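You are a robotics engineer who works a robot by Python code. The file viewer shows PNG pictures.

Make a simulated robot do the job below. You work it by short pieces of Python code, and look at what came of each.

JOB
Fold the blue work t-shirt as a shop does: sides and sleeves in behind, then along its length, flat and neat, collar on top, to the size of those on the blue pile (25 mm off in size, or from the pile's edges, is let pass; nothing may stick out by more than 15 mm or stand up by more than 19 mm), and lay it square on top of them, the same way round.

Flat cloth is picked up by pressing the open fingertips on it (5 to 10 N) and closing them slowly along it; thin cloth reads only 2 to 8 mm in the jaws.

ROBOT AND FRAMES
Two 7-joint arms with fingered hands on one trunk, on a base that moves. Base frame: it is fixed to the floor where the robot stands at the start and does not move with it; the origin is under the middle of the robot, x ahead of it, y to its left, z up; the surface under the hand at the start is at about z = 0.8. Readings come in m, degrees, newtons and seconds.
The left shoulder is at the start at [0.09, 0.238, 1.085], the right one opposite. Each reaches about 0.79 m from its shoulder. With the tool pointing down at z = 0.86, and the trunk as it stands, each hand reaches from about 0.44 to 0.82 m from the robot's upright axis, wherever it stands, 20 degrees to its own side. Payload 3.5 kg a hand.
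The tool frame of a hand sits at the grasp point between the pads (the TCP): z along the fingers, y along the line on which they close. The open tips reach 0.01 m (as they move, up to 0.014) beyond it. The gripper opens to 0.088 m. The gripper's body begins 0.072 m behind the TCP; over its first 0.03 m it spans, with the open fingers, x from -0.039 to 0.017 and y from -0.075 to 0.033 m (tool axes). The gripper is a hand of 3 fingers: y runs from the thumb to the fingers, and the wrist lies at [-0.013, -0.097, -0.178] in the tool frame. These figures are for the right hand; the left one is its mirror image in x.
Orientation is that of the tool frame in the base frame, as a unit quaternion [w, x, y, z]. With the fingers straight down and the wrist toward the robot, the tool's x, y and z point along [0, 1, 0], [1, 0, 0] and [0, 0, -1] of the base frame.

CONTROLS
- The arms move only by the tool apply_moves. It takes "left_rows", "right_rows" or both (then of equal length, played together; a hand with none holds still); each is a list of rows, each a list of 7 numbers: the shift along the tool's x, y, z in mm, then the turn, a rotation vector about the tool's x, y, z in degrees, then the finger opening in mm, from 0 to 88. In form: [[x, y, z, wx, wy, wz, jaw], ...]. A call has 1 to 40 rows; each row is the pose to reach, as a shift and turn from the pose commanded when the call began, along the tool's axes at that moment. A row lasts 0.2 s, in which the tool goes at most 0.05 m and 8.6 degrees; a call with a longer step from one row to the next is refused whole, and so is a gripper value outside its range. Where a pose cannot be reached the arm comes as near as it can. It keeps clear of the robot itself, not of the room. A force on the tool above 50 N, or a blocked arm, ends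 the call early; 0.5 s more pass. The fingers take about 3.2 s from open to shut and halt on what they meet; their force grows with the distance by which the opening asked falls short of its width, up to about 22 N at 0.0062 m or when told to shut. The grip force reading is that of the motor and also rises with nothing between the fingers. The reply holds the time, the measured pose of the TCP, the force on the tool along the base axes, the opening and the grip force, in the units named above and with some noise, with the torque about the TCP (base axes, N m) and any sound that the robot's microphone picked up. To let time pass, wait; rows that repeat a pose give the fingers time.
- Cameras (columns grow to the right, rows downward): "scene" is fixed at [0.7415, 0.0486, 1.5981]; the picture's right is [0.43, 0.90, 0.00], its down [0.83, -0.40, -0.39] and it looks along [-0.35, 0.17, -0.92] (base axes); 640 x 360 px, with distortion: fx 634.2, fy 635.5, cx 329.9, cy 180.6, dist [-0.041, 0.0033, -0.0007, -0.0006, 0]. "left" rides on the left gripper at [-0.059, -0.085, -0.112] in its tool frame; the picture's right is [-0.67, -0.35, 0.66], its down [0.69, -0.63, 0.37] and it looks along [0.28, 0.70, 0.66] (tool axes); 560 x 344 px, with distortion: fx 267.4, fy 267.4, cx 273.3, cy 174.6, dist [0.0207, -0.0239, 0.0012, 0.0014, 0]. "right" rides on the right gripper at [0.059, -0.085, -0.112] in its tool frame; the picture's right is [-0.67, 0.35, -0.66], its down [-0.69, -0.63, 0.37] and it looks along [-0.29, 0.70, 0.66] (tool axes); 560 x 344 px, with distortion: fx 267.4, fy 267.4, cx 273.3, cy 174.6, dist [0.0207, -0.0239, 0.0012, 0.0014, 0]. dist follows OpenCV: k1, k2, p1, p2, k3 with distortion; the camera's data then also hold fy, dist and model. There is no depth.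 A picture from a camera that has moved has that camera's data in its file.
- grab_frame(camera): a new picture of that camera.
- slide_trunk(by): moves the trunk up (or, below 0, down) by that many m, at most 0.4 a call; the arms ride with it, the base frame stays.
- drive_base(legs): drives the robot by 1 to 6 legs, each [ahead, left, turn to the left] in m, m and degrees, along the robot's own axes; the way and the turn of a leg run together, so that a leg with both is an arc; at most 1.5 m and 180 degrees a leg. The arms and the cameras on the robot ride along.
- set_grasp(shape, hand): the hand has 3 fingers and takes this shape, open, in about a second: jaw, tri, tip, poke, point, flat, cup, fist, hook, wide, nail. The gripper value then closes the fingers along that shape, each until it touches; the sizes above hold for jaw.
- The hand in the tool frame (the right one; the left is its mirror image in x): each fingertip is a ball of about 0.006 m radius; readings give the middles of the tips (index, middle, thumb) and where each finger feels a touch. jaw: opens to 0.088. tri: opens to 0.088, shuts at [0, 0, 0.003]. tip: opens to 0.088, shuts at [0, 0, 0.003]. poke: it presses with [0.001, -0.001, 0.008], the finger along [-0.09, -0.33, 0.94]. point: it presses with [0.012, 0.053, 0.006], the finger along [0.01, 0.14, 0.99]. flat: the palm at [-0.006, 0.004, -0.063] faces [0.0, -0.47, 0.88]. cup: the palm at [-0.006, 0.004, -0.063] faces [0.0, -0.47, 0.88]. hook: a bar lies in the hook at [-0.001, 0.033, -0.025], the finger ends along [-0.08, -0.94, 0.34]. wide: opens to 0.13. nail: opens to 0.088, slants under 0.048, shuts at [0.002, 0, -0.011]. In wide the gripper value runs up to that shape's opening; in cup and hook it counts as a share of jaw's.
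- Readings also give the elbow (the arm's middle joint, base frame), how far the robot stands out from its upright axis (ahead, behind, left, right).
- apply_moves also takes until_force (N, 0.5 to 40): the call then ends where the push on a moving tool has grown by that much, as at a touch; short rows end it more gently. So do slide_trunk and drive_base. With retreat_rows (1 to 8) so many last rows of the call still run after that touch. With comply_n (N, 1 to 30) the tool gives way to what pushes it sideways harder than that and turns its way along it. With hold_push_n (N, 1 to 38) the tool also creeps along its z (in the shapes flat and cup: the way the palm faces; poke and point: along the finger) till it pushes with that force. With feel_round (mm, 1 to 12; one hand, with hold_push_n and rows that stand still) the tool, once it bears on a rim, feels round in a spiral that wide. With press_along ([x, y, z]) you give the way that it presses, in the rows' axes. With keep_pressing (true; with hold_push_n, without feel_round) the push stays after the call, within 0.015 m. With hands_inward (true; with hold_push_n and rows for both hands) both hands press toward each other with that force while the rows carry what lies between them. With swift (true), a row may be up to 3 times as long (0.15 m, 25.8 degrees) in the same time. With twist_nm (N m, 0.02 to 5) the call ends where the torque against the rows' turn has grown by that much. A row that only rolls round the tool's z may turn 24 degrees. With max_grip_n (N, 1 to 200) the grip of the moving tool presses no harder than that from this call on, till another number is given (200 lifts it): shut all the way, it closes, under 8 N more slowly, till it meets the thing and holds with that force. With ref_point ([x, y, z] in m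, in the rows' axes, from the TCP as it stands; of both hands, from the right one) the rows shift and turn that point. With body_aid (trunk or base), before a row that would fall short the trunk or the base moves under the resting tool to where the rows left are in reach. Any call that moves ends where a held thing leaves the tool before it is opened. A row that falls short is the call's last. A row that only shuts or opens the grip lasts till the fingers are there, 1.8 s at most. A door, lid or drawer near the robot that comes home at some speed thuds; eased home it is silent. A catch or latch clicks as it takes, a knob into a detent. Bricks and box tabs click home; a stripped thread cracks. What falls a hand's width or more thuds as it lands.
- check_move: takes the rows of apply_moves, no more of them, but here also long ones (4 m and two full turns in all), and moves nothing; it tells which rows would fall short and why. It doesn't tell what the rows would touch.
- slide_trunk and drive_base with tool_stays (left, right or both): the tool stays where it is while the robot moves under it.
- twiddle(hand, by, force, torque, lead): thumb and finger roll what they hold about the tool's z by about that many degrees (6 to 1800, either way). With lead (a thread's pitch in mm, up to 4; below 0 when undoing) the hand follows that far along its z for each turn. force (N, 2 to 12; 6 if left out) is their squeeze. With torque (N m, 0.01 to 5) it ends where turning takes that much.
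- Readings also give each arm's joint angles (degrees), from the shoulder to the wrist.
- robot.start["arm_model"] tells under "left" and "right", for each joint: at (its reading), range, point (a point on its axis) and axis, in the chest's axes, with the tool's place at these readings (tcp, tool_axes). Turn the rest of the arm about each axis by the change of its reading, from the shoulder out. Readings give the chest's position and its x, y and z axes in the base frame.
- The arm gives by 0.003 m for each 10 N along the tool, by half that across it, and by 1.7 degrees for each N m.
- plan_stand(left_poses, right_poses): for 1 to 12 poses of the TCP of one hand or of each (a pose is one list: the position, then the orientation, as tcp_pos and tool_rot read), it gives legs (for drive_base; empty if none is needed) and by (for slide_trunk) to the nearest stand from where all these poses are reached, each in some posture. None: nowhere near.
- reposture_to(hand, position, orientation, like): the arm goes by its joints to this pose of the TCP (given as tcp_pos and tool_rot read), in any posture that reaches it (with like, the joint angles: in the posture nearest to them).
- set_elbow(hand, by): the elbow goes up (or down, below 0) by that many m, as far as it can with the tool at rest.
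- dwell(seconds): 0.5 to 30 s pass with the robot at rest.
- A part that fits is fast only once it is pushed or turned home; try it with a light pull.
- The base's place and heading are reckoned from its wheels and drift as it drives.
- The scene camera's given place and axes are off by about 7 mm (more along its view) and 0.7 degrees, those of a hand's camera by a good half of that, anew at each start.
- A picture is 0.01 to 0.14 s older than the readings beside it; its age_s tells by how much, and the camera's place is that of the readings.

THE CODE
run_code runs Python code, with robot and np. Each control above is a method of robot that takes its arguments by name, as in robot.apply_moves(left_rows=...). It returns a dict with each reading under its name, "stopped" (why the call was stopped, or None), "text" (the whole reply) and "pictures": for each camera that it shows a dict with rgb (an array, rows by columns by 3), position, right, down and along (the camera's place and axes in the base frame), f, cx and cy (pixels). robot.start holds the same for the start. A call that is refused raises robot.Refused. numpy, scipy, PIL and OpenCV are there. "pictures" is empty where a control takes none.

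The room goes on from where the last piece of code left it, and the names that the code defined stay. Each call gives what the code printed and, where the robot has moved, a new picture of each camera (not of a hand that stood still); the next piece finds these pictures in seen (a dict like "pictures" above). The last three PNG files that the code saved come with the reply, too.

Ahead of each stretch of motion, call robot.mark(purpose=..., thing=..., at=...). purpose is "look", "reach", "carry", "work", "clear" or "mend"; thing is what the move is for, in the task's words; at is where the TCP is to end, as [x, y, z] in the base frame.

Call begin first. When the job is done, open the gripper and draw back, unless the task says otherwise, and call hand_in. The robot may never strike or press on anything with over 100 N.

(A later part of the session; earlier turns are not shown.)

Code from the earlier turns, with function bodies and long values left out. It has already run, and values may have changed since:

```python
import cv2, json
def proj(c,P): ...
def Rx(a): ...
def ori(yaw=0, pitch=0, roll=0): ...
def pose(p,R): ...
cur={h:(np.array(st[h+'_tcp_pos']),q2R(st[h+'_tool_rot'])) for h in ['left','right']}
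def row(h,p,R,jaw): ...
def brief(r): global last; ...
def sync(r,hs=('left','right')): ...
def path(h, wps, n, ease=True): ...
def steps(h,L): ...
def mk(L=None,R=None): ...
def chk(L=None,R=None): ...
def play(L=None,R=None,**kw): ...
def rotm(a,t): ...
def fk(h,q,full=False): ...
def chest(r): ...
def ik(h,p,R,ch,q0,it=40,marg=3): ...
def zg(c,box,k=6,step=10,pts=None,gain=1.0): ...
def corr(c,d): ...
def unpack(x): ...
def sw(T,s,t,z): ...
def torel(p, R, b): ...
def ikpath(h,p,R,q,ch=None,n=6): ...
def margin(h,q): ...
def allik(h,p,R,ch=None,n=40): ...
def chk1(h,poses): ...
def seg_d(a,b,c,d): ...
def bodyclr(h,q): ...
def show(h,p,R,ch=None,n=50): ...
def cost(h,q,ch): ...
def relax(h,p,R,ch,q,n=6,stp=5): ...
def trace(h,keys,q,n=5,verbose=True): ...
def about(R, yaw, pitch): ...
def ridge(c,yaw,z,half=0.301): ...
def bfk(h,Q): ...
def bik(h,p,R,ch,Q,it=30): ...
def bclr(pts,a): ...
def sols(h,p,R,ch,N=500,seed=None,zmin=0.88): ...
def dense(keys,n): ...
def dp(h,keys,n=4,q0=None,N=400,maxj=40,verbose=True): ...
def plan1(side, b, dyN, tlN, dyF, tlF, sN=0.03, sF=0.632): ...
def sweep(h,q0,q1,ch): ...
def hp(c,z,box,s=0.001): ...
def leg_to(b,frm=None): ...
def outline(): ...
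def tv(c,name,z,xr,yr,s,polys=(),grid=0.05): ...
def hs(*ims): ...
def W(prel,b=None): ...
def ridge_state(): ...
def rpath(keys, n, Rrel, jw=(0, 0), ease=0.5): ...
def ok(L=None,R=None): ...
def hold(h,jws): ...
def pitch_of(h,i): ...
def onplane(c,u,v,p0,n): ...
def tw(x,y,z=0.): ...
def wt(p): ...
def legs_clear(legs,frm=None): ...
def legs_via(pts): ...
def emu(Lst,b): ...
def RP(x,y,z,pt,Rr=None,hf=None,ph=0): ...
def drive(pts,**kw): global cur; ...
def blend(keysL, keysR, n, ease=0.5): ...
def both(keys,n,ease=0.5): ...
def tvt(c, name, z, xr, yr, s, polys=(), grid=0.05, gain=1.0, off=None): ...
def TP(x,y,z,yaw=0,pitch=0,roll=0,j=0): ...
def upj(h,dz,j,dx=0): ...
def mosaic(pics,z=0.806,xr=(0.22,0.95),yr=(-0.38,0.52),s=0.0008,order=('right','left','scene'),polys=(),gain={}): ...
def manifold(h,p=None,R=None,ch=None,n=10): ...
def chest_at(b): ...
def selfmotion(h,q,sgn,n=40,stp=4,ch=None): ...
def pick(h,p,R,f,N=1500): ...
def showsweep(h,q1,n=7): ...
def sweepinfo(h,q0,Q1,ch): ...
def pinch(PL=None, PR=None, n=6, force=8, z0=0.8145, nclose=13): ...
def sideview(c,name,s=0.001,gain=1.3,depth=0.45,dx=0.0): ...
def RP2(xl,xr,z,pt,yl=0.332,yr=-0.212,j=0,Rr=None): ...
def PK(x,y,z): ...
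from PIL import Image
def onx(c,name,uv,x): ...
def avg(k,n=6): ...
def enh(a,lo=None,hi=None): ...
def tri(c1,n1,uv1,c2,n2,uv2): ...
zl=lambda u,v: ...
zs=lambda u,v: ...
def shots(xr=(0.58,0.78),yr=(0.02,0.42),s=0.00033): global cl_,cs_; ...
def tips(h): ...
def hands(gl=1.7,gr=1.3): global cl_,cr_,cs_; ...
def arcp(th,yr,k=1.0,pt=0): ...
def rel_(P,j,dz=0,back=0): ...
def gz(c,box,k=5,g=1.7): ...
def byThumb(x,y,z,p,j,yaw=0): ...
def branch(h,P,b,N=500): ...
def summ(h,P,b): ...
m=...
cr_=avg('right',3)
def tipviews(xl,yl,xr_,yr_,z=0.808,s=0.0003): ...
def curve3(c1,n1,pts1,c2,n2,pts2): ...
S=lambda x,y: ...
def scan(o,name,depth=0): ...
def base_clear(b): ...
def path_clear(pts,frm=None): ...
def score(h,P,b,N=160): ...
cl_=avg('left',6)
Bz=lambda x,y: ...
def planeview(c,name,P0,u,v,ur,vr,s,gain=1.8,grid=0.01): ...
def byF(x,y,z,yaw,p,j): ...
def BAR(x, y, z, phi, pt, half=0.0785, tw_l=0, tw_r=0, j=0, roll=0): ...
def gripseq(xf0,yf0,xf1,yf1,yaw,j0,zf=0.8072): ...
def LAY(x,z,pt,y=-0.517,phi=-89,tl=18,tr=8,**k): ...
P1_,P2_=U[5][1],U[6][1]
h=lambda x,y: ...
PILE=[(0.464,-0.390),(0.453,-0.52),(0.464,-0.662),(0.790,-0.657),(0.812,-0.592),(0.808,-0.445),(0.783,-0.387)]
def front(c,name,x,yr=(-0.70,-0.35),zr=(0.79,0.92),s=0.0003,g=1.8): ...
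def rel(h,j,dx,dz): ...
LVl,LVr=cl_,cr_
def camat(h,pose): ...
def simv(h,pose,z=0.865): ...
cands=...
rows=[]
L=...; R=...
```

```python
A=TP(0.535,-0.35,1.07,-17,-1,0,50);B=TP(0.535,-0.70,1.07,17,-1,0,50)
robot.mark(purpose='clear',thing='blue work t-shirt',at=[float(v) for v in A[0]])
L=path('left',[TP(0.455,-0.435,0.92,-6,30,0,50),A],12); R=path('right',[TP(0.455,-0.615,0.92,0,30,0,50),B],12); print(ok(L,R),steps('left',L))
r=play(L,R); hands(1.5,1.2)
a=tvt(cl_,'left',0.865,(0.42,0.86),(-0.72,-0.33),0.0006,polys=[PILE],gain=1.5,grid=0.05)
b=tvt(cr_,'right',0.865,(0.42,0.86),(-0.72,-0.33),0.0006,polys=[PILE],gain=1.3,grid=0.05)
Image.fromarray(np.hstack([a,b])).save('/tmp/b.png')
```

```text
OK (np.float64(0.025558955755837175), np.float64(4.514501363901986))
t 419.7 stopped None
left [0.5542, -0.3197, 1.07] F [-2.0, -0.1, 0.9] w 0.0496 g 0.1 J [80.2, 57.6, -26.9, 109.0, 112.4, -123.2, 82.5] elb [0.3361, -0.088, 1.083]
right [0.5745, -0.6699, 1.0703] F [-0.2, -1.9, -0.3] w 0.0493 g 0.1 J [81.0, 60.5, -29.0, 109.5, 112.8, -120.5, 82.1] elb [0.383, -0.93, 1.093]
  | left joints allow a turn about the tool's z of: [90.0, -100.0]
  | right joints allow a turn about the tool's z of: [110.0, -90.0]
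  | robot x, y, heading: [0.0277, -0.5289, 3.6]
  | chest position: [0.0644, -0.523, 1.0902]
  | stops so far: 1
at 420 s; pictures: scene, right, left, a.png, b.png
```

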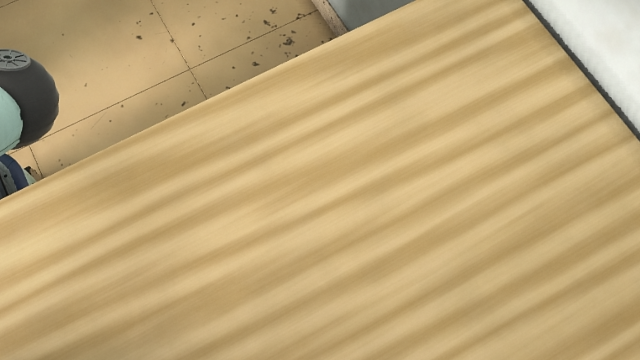

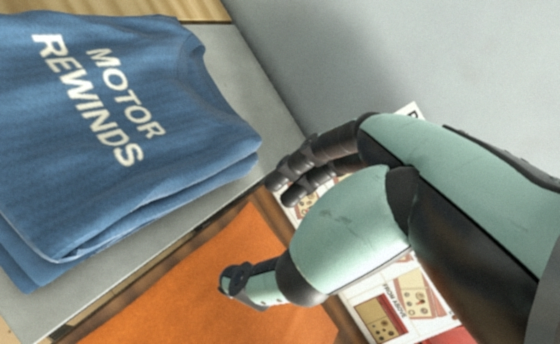

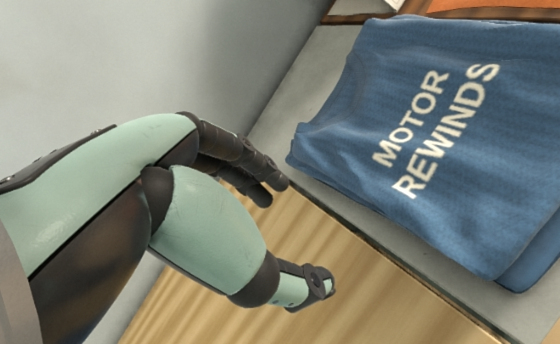

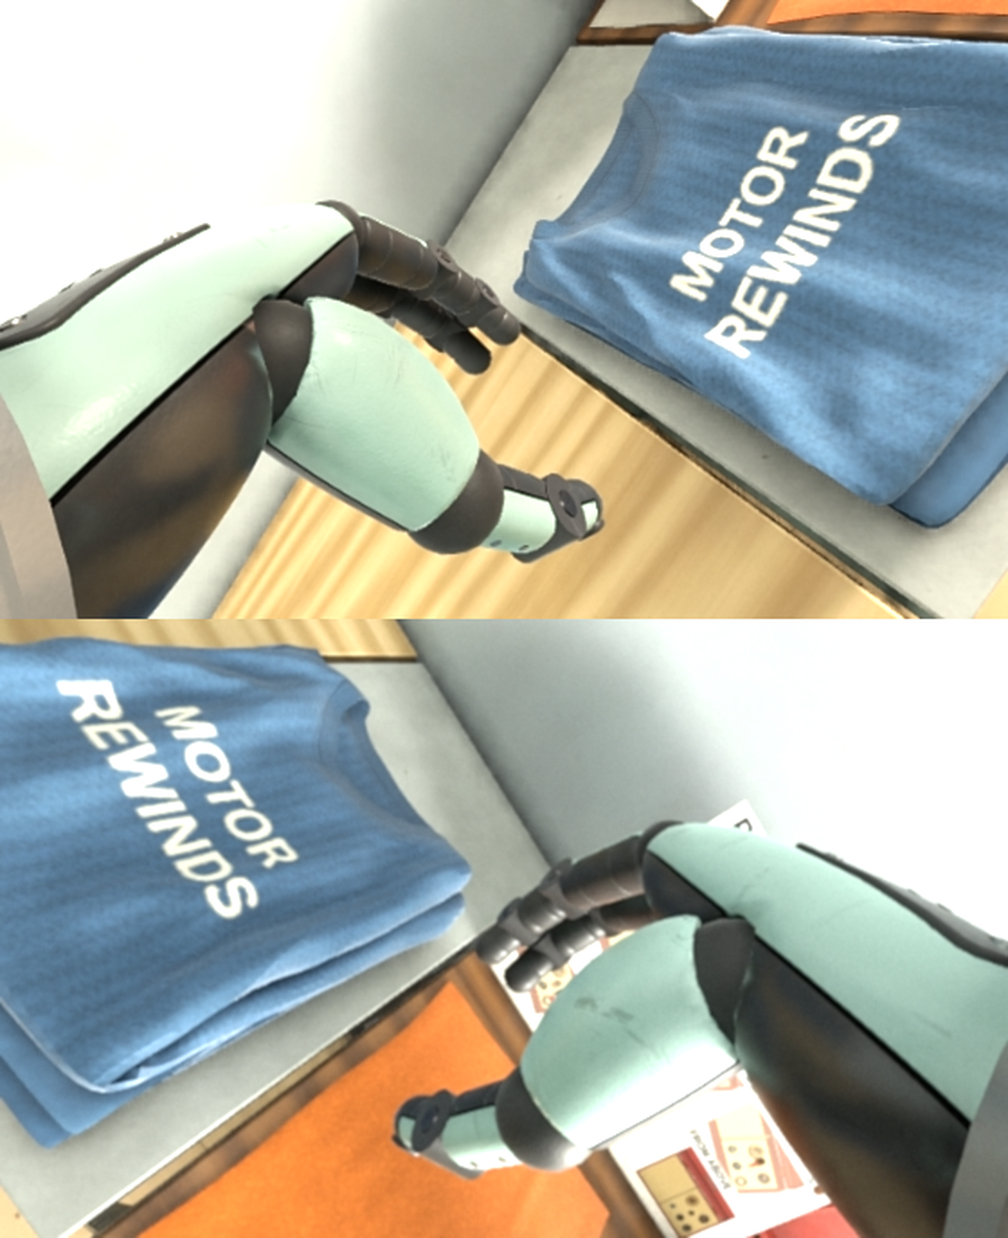

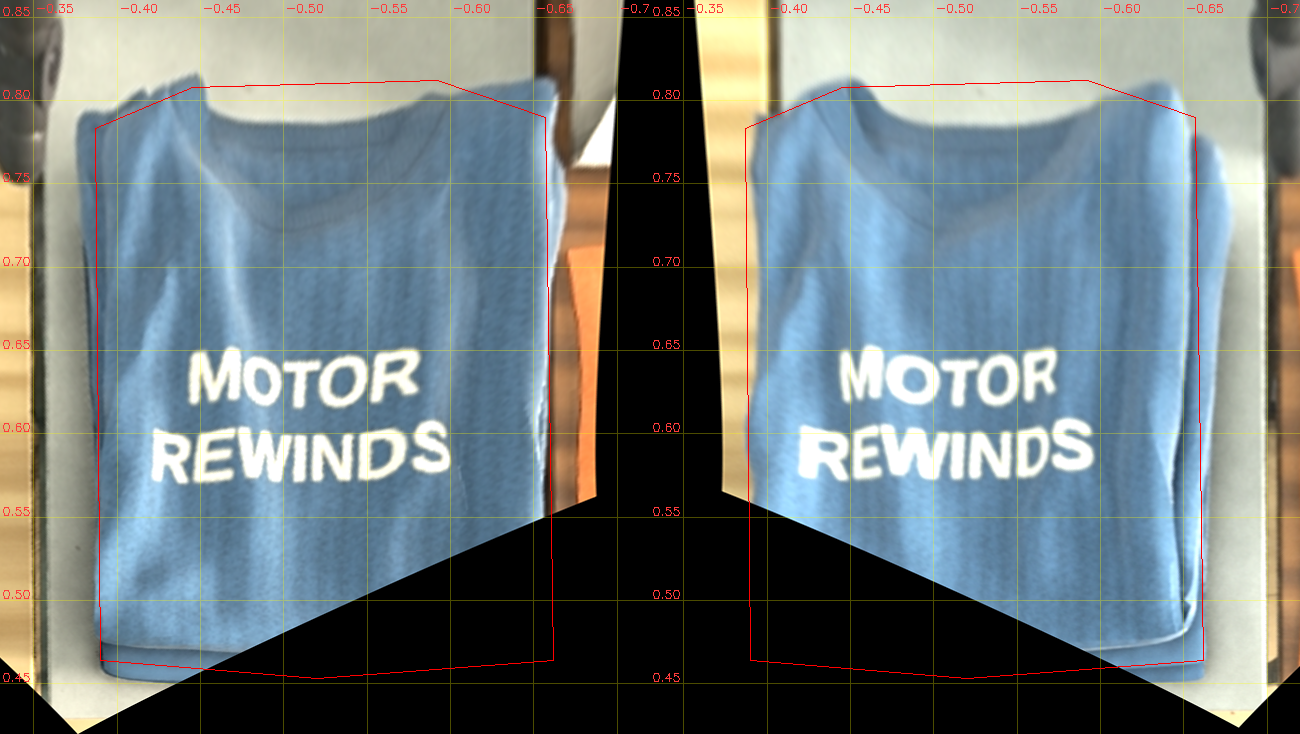

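```python
HVl=avg('left',12); HVr=avg('right',12)
a=gz(HVl,(270,0,560,310),4,1.7); Image.fromarray(a).save('/tmp/a.png')
b=gz(HVr,(0,0,290,310),4,1.4); Image.fromarray(b).save('/tmp/b.png')
```

```text
at 420 s; pictures: a.png, b.png
```

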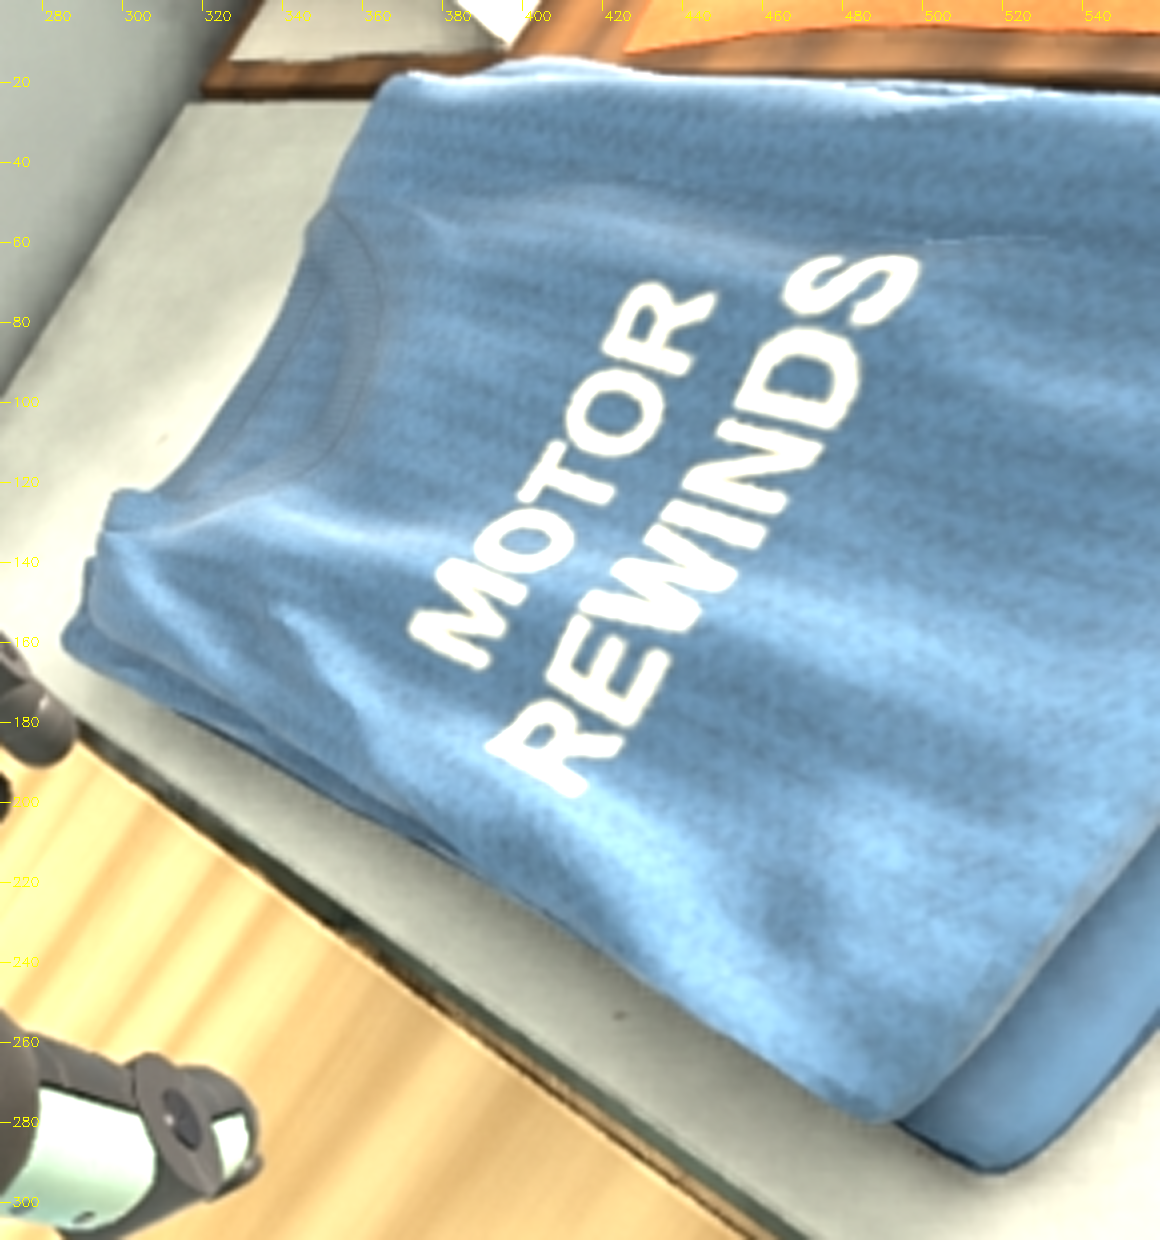

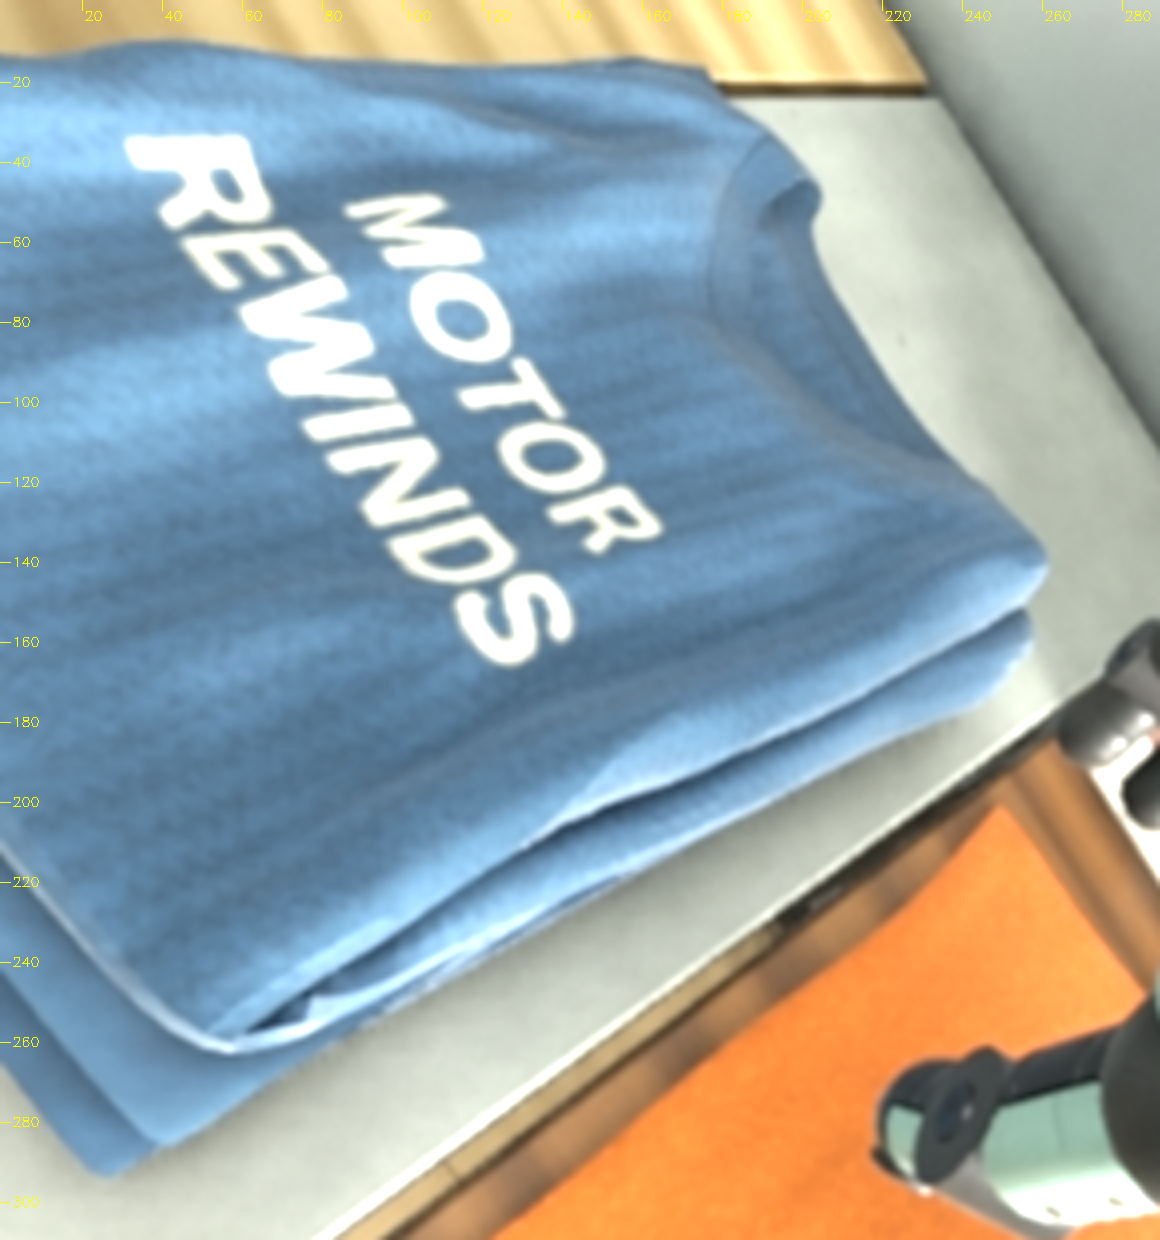

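```python
from scipy import ndimage as ndi
def tv0(c,name,z,xr,yr,s):
    c=dict(c); c['rgb']=c['rgb'].astype(np.float32); return tvt(c,name,z,xr,yr,s,grid=0)
def sweep(c1,n1,c2,n2,xr,yr,zs,s=0.001,sig=7,hp=3):
    S=[]
    for z in zs:
        a=tv0(c1,n1,z,xr,yr,s).sum(2); b=tv0(c2,n2,z,xr,yr,s).sum(2); m=(a>1)&(b>1)
        a=np.log(np.maximum(a,5)); b=np.log(np.maximum(b,5))
        a=ndi.gaussian_filter(a,1.0)-ndi.gaussian_filter(a,hp); b=ndi.gaussian_filter(b,0.6)-ndi.gaussian_filter(b,hp)
        a=np.tanh(a/0.02); b=np.tanh(b/0.02); m=ndi.binary_erosion(m,iterations=5); a*=m; b*=m
        g=lambda x: ndi.gaussian_filter(x,sig)
        S.append(g(a*b)/np.sqrt(g(a*a)*g(b*b)+1e-6))
    return np.array(S)
zs=np.arange(0.84,0.905,0.001); xr=(0.46,0.84); yr=(-0.70,-0.35)
S=sweep(HVl,'left',HVr,'right',xr,yr,zs,hp=5)
Z=zs[S.argmax(0)]; Q=S.max(0)
import matplotlib; matplotlib.use('Agg'); import matplotlib.pyplot as plt
fig,ax=plt.subplots(1,2,figsize=(16,8))
m=ax[0].imshow(np.where(Q>0.45,Z,np.nan),extent=(yr[1],yr[0],xr[0],xr[1]),cmap='turbo',vmin=0.85,vmax=0.895); plt.colorbar(m)
ax[1].imshow(Q,extent=(yr[1],yr[0],xr[0],xr[1]),vmin=0,vmax=1); plt.tight_layout(); plt.savefig('/tmp/a.png',dpi=80)
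for n,u1,u2 in [('R shoulder',(368,18),(260,140)),('R neck',(347,57),(236,114)),('L neck',(298,123),(204,48)),('L hem corner',(285,160),(175,17)),('M top-left',(372,157),(109,48)),('R bottom-left',(414,198),(31,34)),('MOTOR R foot',(448,73),(149,137)),('side table back-left',(0,0),(0,0))][:-1]:
    print(n,tri(HVl,'left',u1,HVr,'right',u2))
```

```text
Traceback (most recent call last):
  File "code180", line 17, in <module>
    import matplotlib; matplotlib.use('Agg'); import matplotlib.pyplot as plt
    ^^^^^^^^^^^^^^^^^
ModuleNotFoundError: No module named 'matplotlib'
at 420 s; pictures: none, as the robot has not moved
```

```python
def showZ(Z,Q,xr,yr,s=0.001,th=0.45,k=3,lo=0.85,hi=0.895):
    im=cv2.applyColorMap(np.clip((Z-lo)/(hi-lo)*255,0,255).astype(np.uint8),cv2.COLORMAP_TURBO)[...,::-1].copy(); im[Q<th]=60
    im=cv2.resize(im,None,fx=k,fy=k,interpolation=cv2.INTER_NEAREST)
    for i in range(10,Z.shape[0],20):
        cv2.putText(im,'%.2f'%(xr[1]-i*s),(0,i*k+4),0,0.45,(255,255,255),1)
        for j in range(10,Z.shape[1],20):
            if i==10: cv2.putText(im,'%.2f'%(yr[1]-j*s),(j*k-20,12),0,0.42,(255,255,255),1)
            if Q[i,j]>=th: cv2.putText(im,'%d'%round(Z[i,j]*1000),(j*k-14,i*k+4),0,0.45,(0,0,0),1)
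    return im
Image.fromarray(showZ(Z,Q,xr,yr)).save('/tmp/a.png')
for n,u1,u2 in [('R shoulder',(368,18),(260,140)),('R neck',(347,57),(236,114)),('L neck',(298,123),(204,48)),('L hem corner',(285,160),(175,17)),('M top-left',(372,157),(109,48)),('R bottom-left',(414,198),(31,34)),('MOTOR R foot',(448,73),(149,137)),('speck',(310,109),(225,84.5))]:
    print(n,tri(HVl,'left',u1,HVr,'right',u2))
```

```text
R shoulder (array([ 0.7838, -0.6435,  0.8862]), np.float64(0.0036))
R neck (array([ 0.792 , -0.5827,  0.8675]), np.float64(0.0086))
L neck (array([ 0.8218, -0.4489,  0.8568]), np.float64(0.0037))
L hem corner (array([ 0.8098, -0.3784,  0.8464]), np.float64(0.0007))
M top-left (array([ 0.6477, -0.4456,  0.8668]), np.float64(0.0015))
R bottom-left (array([ 0.5725, -0.4223,  0.8682]), np.float64(0.0028))
MOTOR R foot (array([ 0.6211, -0.5749,  0.8743]), np.float64(0.0011))
speck (array([ 0.8793, -0.4983,  0.8016]), np.float64(0.0022))
at 420 s; pictures: a.png
```

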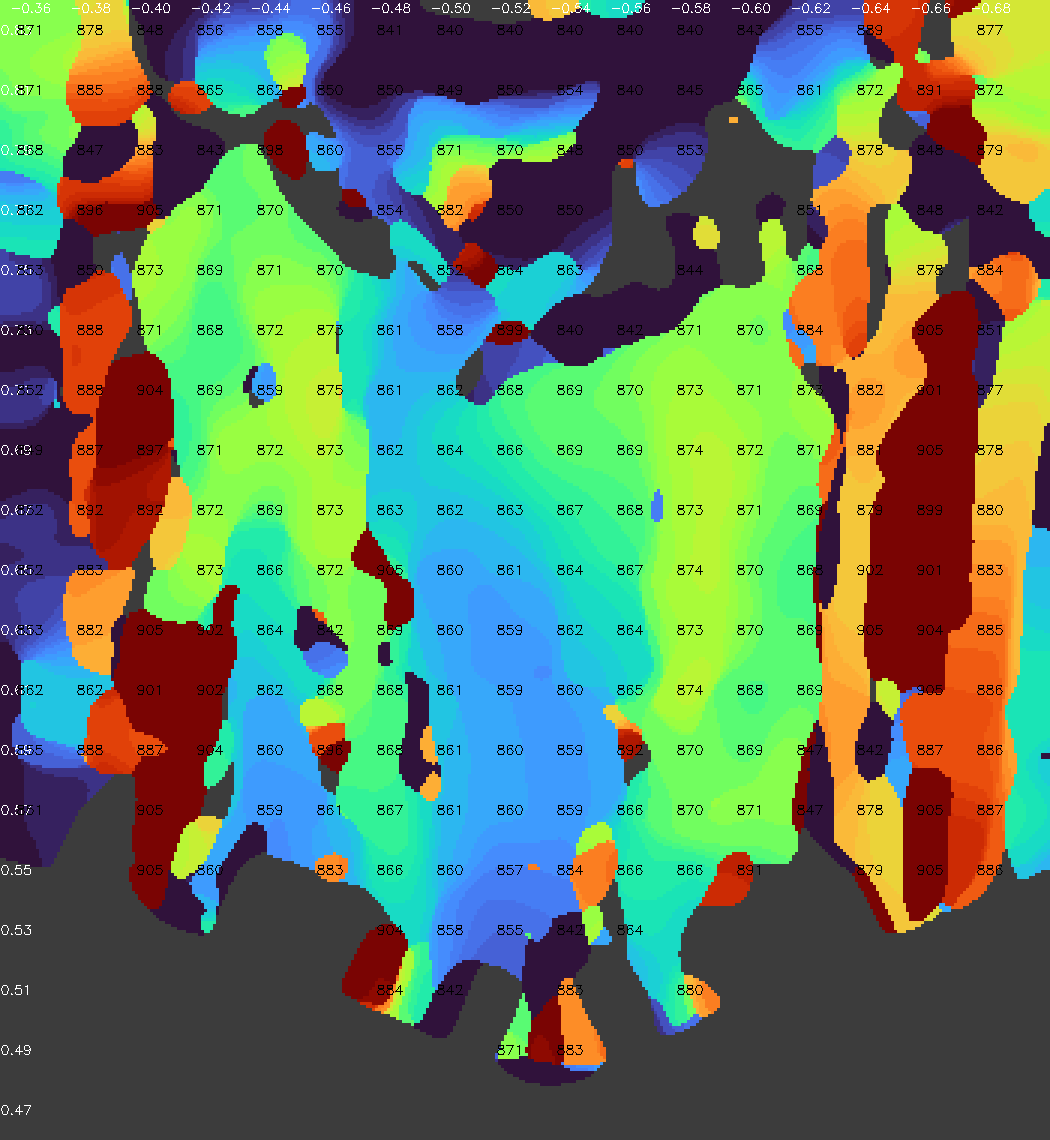

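```python
a=np.clip(P1_['rgb']*1.2,0,255).astype(np.uint8); b=np.clip(P2_['rgb']*1.2,0,255).astype(np.uint8)
Image.fromarray(np.vstack([a,b])).resize((1120,1376),Image.LANCZOS).save('/tmp/a.png')
Image.fromarray(np.hstack([gz(HVr,(240,80,480,344),3,1.1),gz(LVr,(240,80,480,344),3,1.0)])).save('/tmp/b.png')
a=tvt(HVl,'left',0.855,(0.43,0.85),(-0.46,-0.35),0.0004,gain=1.8,grid=0.02)
b=tvt(HVr,'right',0.855,(0.43,0.85),(-0.71,-0.60),0.0004,gain=1.4,grid=0.02)
c=tvt(P2_,'right',0.832,(0.43,0.85),(-0.70,-0.36),0.0004,gain=1.4,grid=0.02,off=tw(0,-0.010,0))
n=min(len(a),len(b),len(c)); Image.fromarray(np.hstack([a[:n],b[:n],c[:n]])).save('/tmp/c.png')
```

```text
at 420 s; pictures: a.png, b.png, c.png
```

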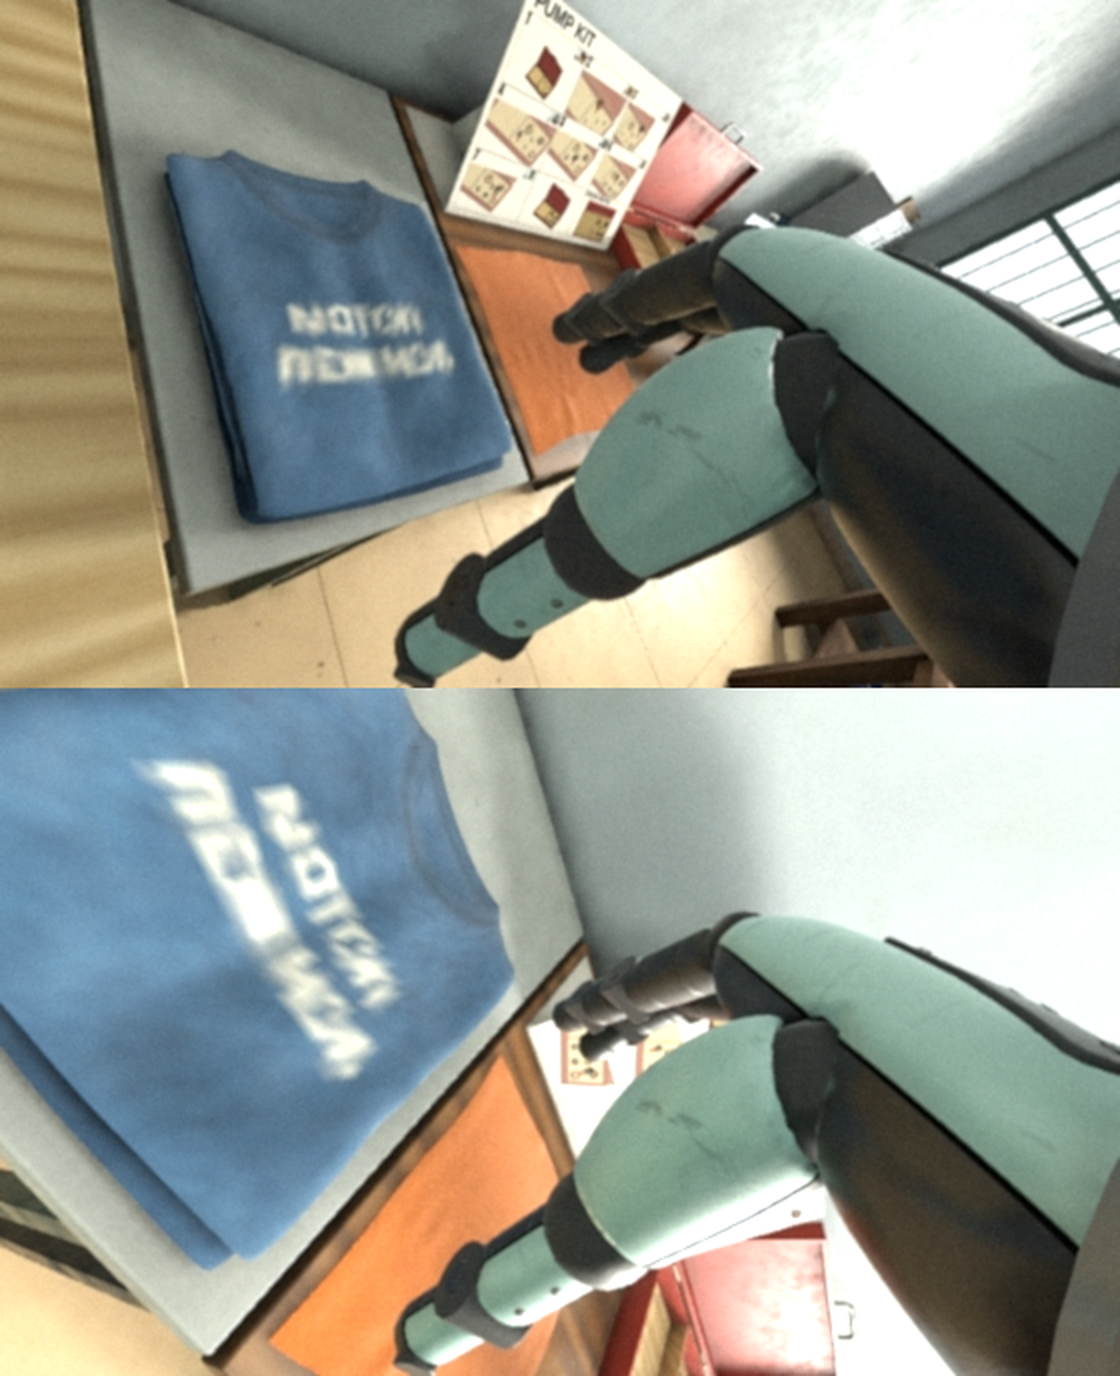

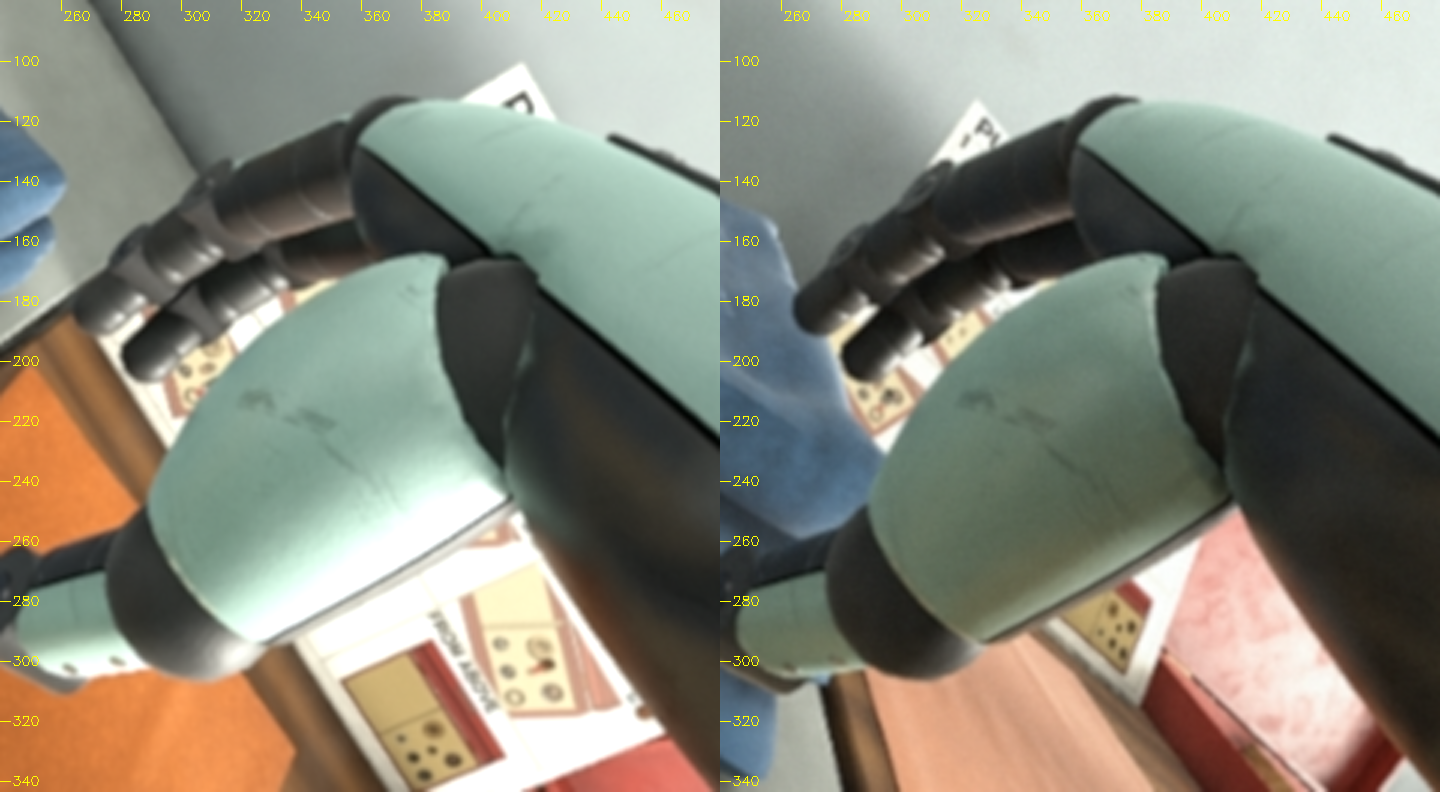

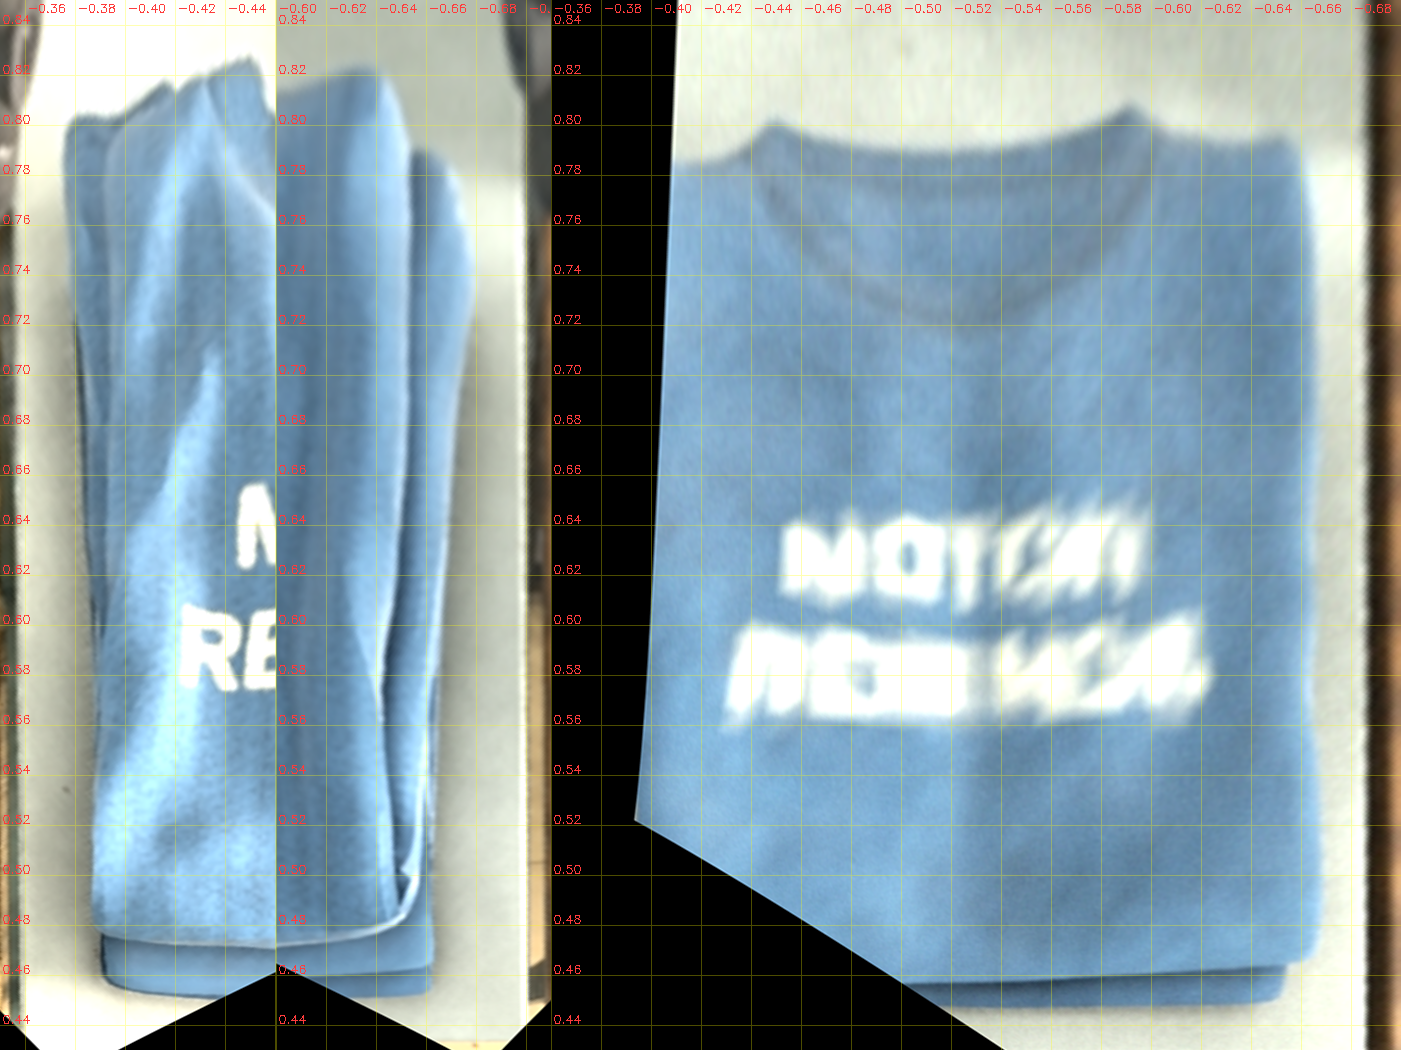

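```python
G0=dict(zip(('left','right'),LAY(0.488,0.856,41,y=-0.523,phi=-89.5)))
def TH(h,x,z,j,dy=0):
    p,Rm,_=G0[h]; y=wt(p+Rm@np.array([0,-0.0065,0.003]))[1]+dy
    return (tw(x,y,z)-Rm@np.array([0,-(j/2000+0.0065),0.003]),Rm,j)
print(wt(G0['left'][0]+G0['left'][1]@np.array([0,-0.0065,0.003])))
robot.mark(purpose='mend',thing='blue work t-shirt',at=[float(v) for v in TH('left',0.492,0.852,40)[0]])
L=path('left',[TP(0.462,-0.43,0.925,-6,32,0,42),TH('left',0.438,0.862,40),TH('left',0.452,0.8515,40)],14)
R=path('right',[TP(0.462,-0.62,0.925,0,32,0,42),TH('right',0.438,0.862,40),TH('right',0.452,0.8515,40)],14)
print(ok(L,R),steps('left',L))
for h,X in (('left',L),('right',R)): print([tuple(wt(p+Rm@np.array([0,-(j/2000+0.0065),0.003])).round(3)[[0,2]]) for p,Rm,j in X[-6:]])
```

```text
[ 0.484437   -0.44401573  0.8495562 ]
OK (np.float64(0.021235255611184015), np.float64(4.170845841121033))
[(np.float64(0.442), np.float64(0.922)), (np.float64(0.44), np.float64(0.904)), (np.float64(0.438), np.float64(0.889)), (np.float64(0.438), np.float64(0.876)), (np.float64(0.438), np.float64(0.863)), (np.float64(0.452), np.float64(0.851))]
[(np.float64(0.443), np.float64(0.928)), (np.float64(0.44), np.float64(0.909)), (np.float64(0.439), np.float64(0.892)), (np.float64(0.438), np.float64(0.877)), (np.float64(0.438), np.float64(0.863)), (np.float64(0.452), np.float64(0.852))]
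at 420 s; pictures: scene
```

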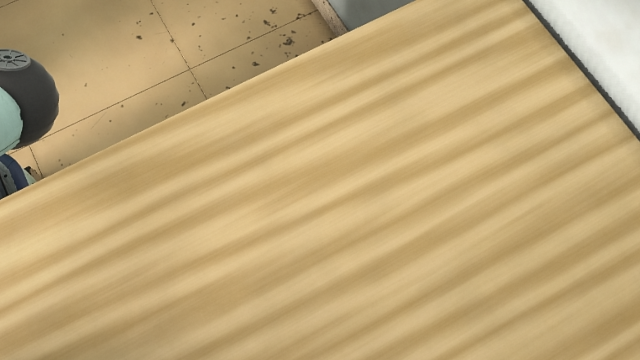

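```python
L=path('left',[TP(0.468,-0.43,0.925,-6,32,0,42),TH('left',0.446,0.868,40),TH('left',0.455,0.8512,40)],14)
R=path('right',[TP(0.468,-0.62,0.925,0,32,0,42),TH('right',0.446,0.868,40),TH('right',0.455,0.8512,40)],14)
print(ok(L,R)); r=play(L,R); hands()
Image.fromarray(np.vstack([front(cl_,'left',0.47),front(cr_,'right',0.47,g=1.5)])).save('/tmp/b.png')
```

```text
OK
t 422.9 stopped None
left [0.4982, -0.4209, 0.8706] F [-3.6, 1.6, 1.9] w 0.0408 g 0.2 J [51.9, 41.2, -67.5, 134.5, 11.2, -113.9, 109.2] elb [0.29, -0.126, 0.91]
right [0.5065, -0.5746, 0.8706] F [0.5, 0.2, -1.0] w 0.0411 g 0.1 J [58.5, 42.2, -74.5, 134.3, 20.0, -126.9, 133.3] elb [0.36, -0.882, 0.933]
  | left joints allow a turn about the tool's z of: [120.0, -40.0]
  | right joints allow a turn about the tool's z of: [80.0, -140.0]
  | robot x, y, heading: [0.0277, -0.5289, 3.6]
  | chest position: [0.0636, -0.5229, 1.09]
  | stops so far: 1
at 423 s; pictures: scene, right, left, a.png, b.png
```

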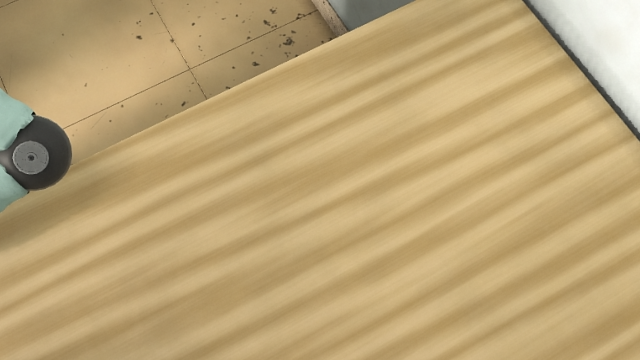

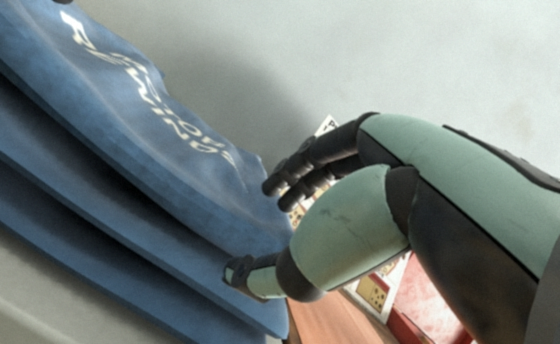

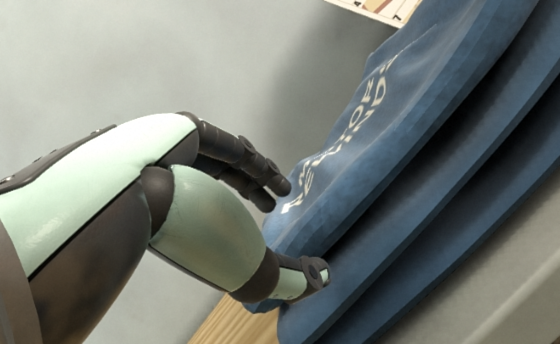

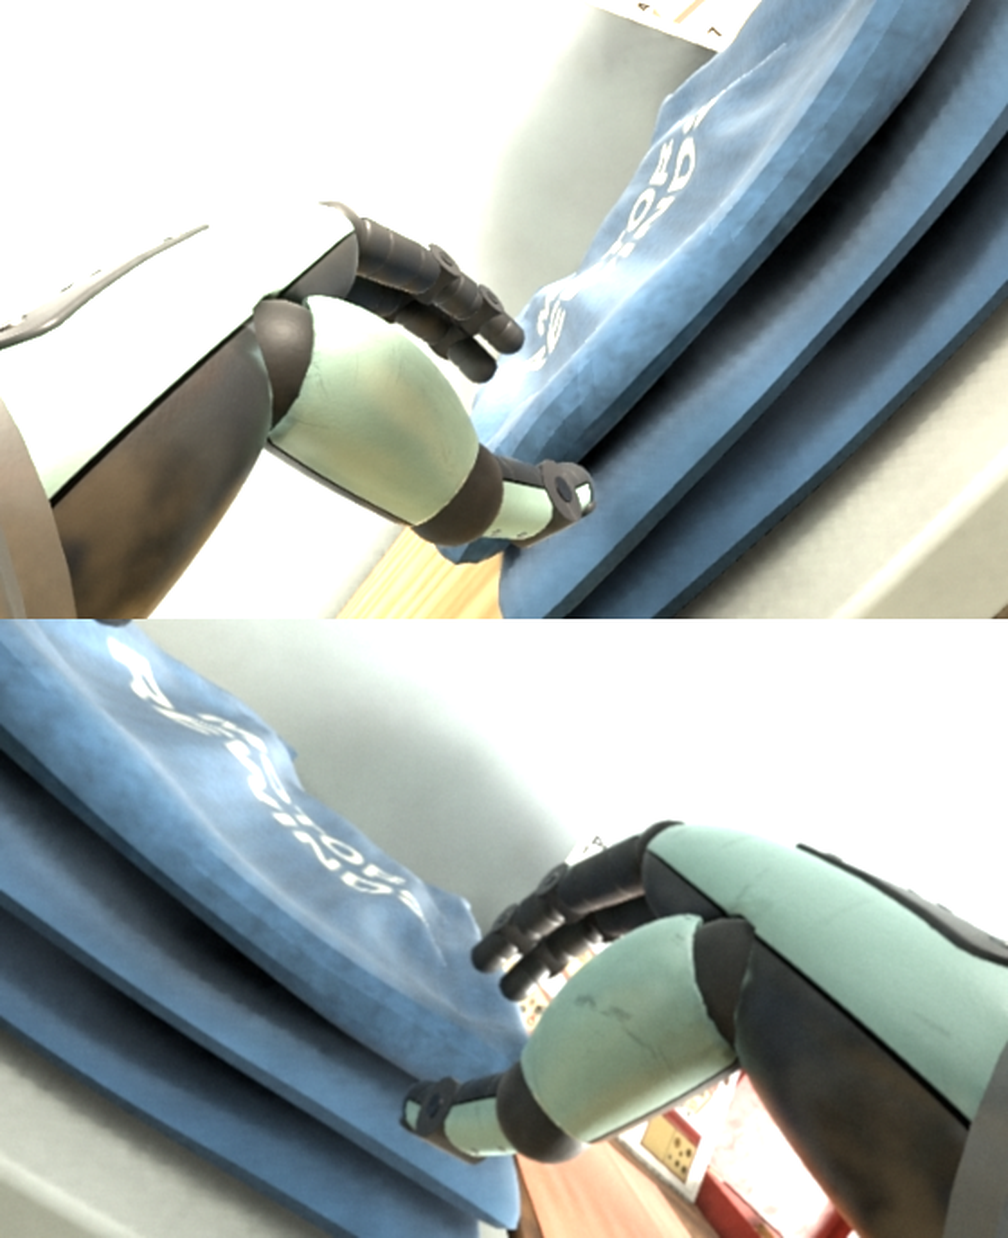

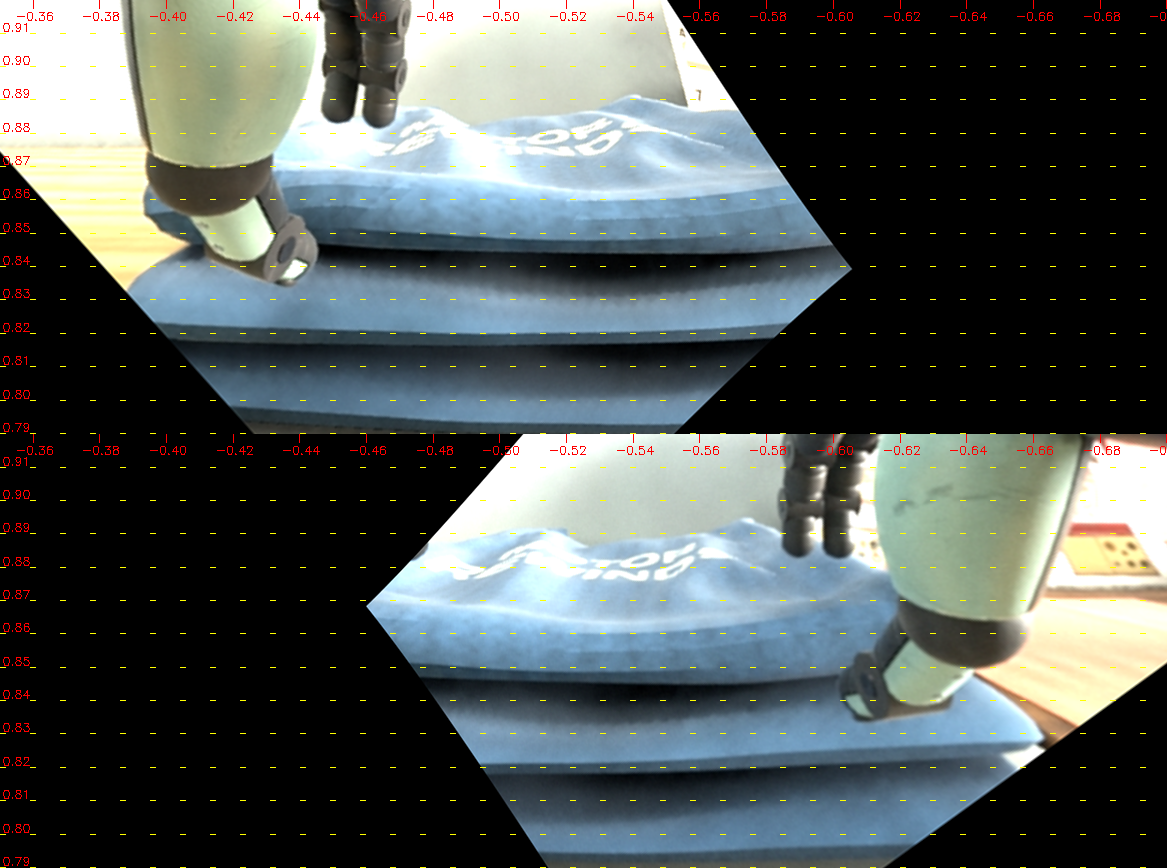

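```python
robot.mark(purpose='mend',thing='blue work t-shirt',at=[float(v) for v in TH('left',0.492,0.851,36)[0]])
seq=[(0.461,0.850,40),(0.468,0.8498,40),(0.475,0.850,40),(0.482,0.8505,40),(0.488,0.851,38),(0.492,0.851,36)]
L=[TH('left',*s) for s in seq]; R=[TH('right',*s) for s in seq]
r=play(L,R); hands()
Image.fromarray(np.vstack([front(cl_,'left',0.47),front(cr_,'right',0.47,g=1.5)])).save('/tmp/b.png')
```

```text
t 424.6 stopped None
left [0.5336, -0.4197, 0.8693] F [-2.1, -2.9, -0.8] w 0.0364 g 0.0 J [56.1, 42.6, -67.0, 128.7, 12.4, -107.1, 109.0] elb [0.305, -0.125, 0.928]
right [0.5421, -0.5725, 0.8702] F [-0.5, -1.8, -0.7] w 0.0354 g 0.0 J [63.3, 44.0, -74.9, 128.8, 20.7, -119.0, 132.6] elb [0.374, -0.882, 0.956]
  | left joints allow a turn about the tool's z of: [120.0, -40.0]
  | right joints allow a turn about the tool's z of: [80.0, -210.0]
  | robot x, y, heading: [0.0277, -0.5289, 3.6]
  | chest position: [0.0637, -0.523, 1.0898]
  | stops so far: 1
at 425 s; pictures: scene, right, left, a.png, b.png
```

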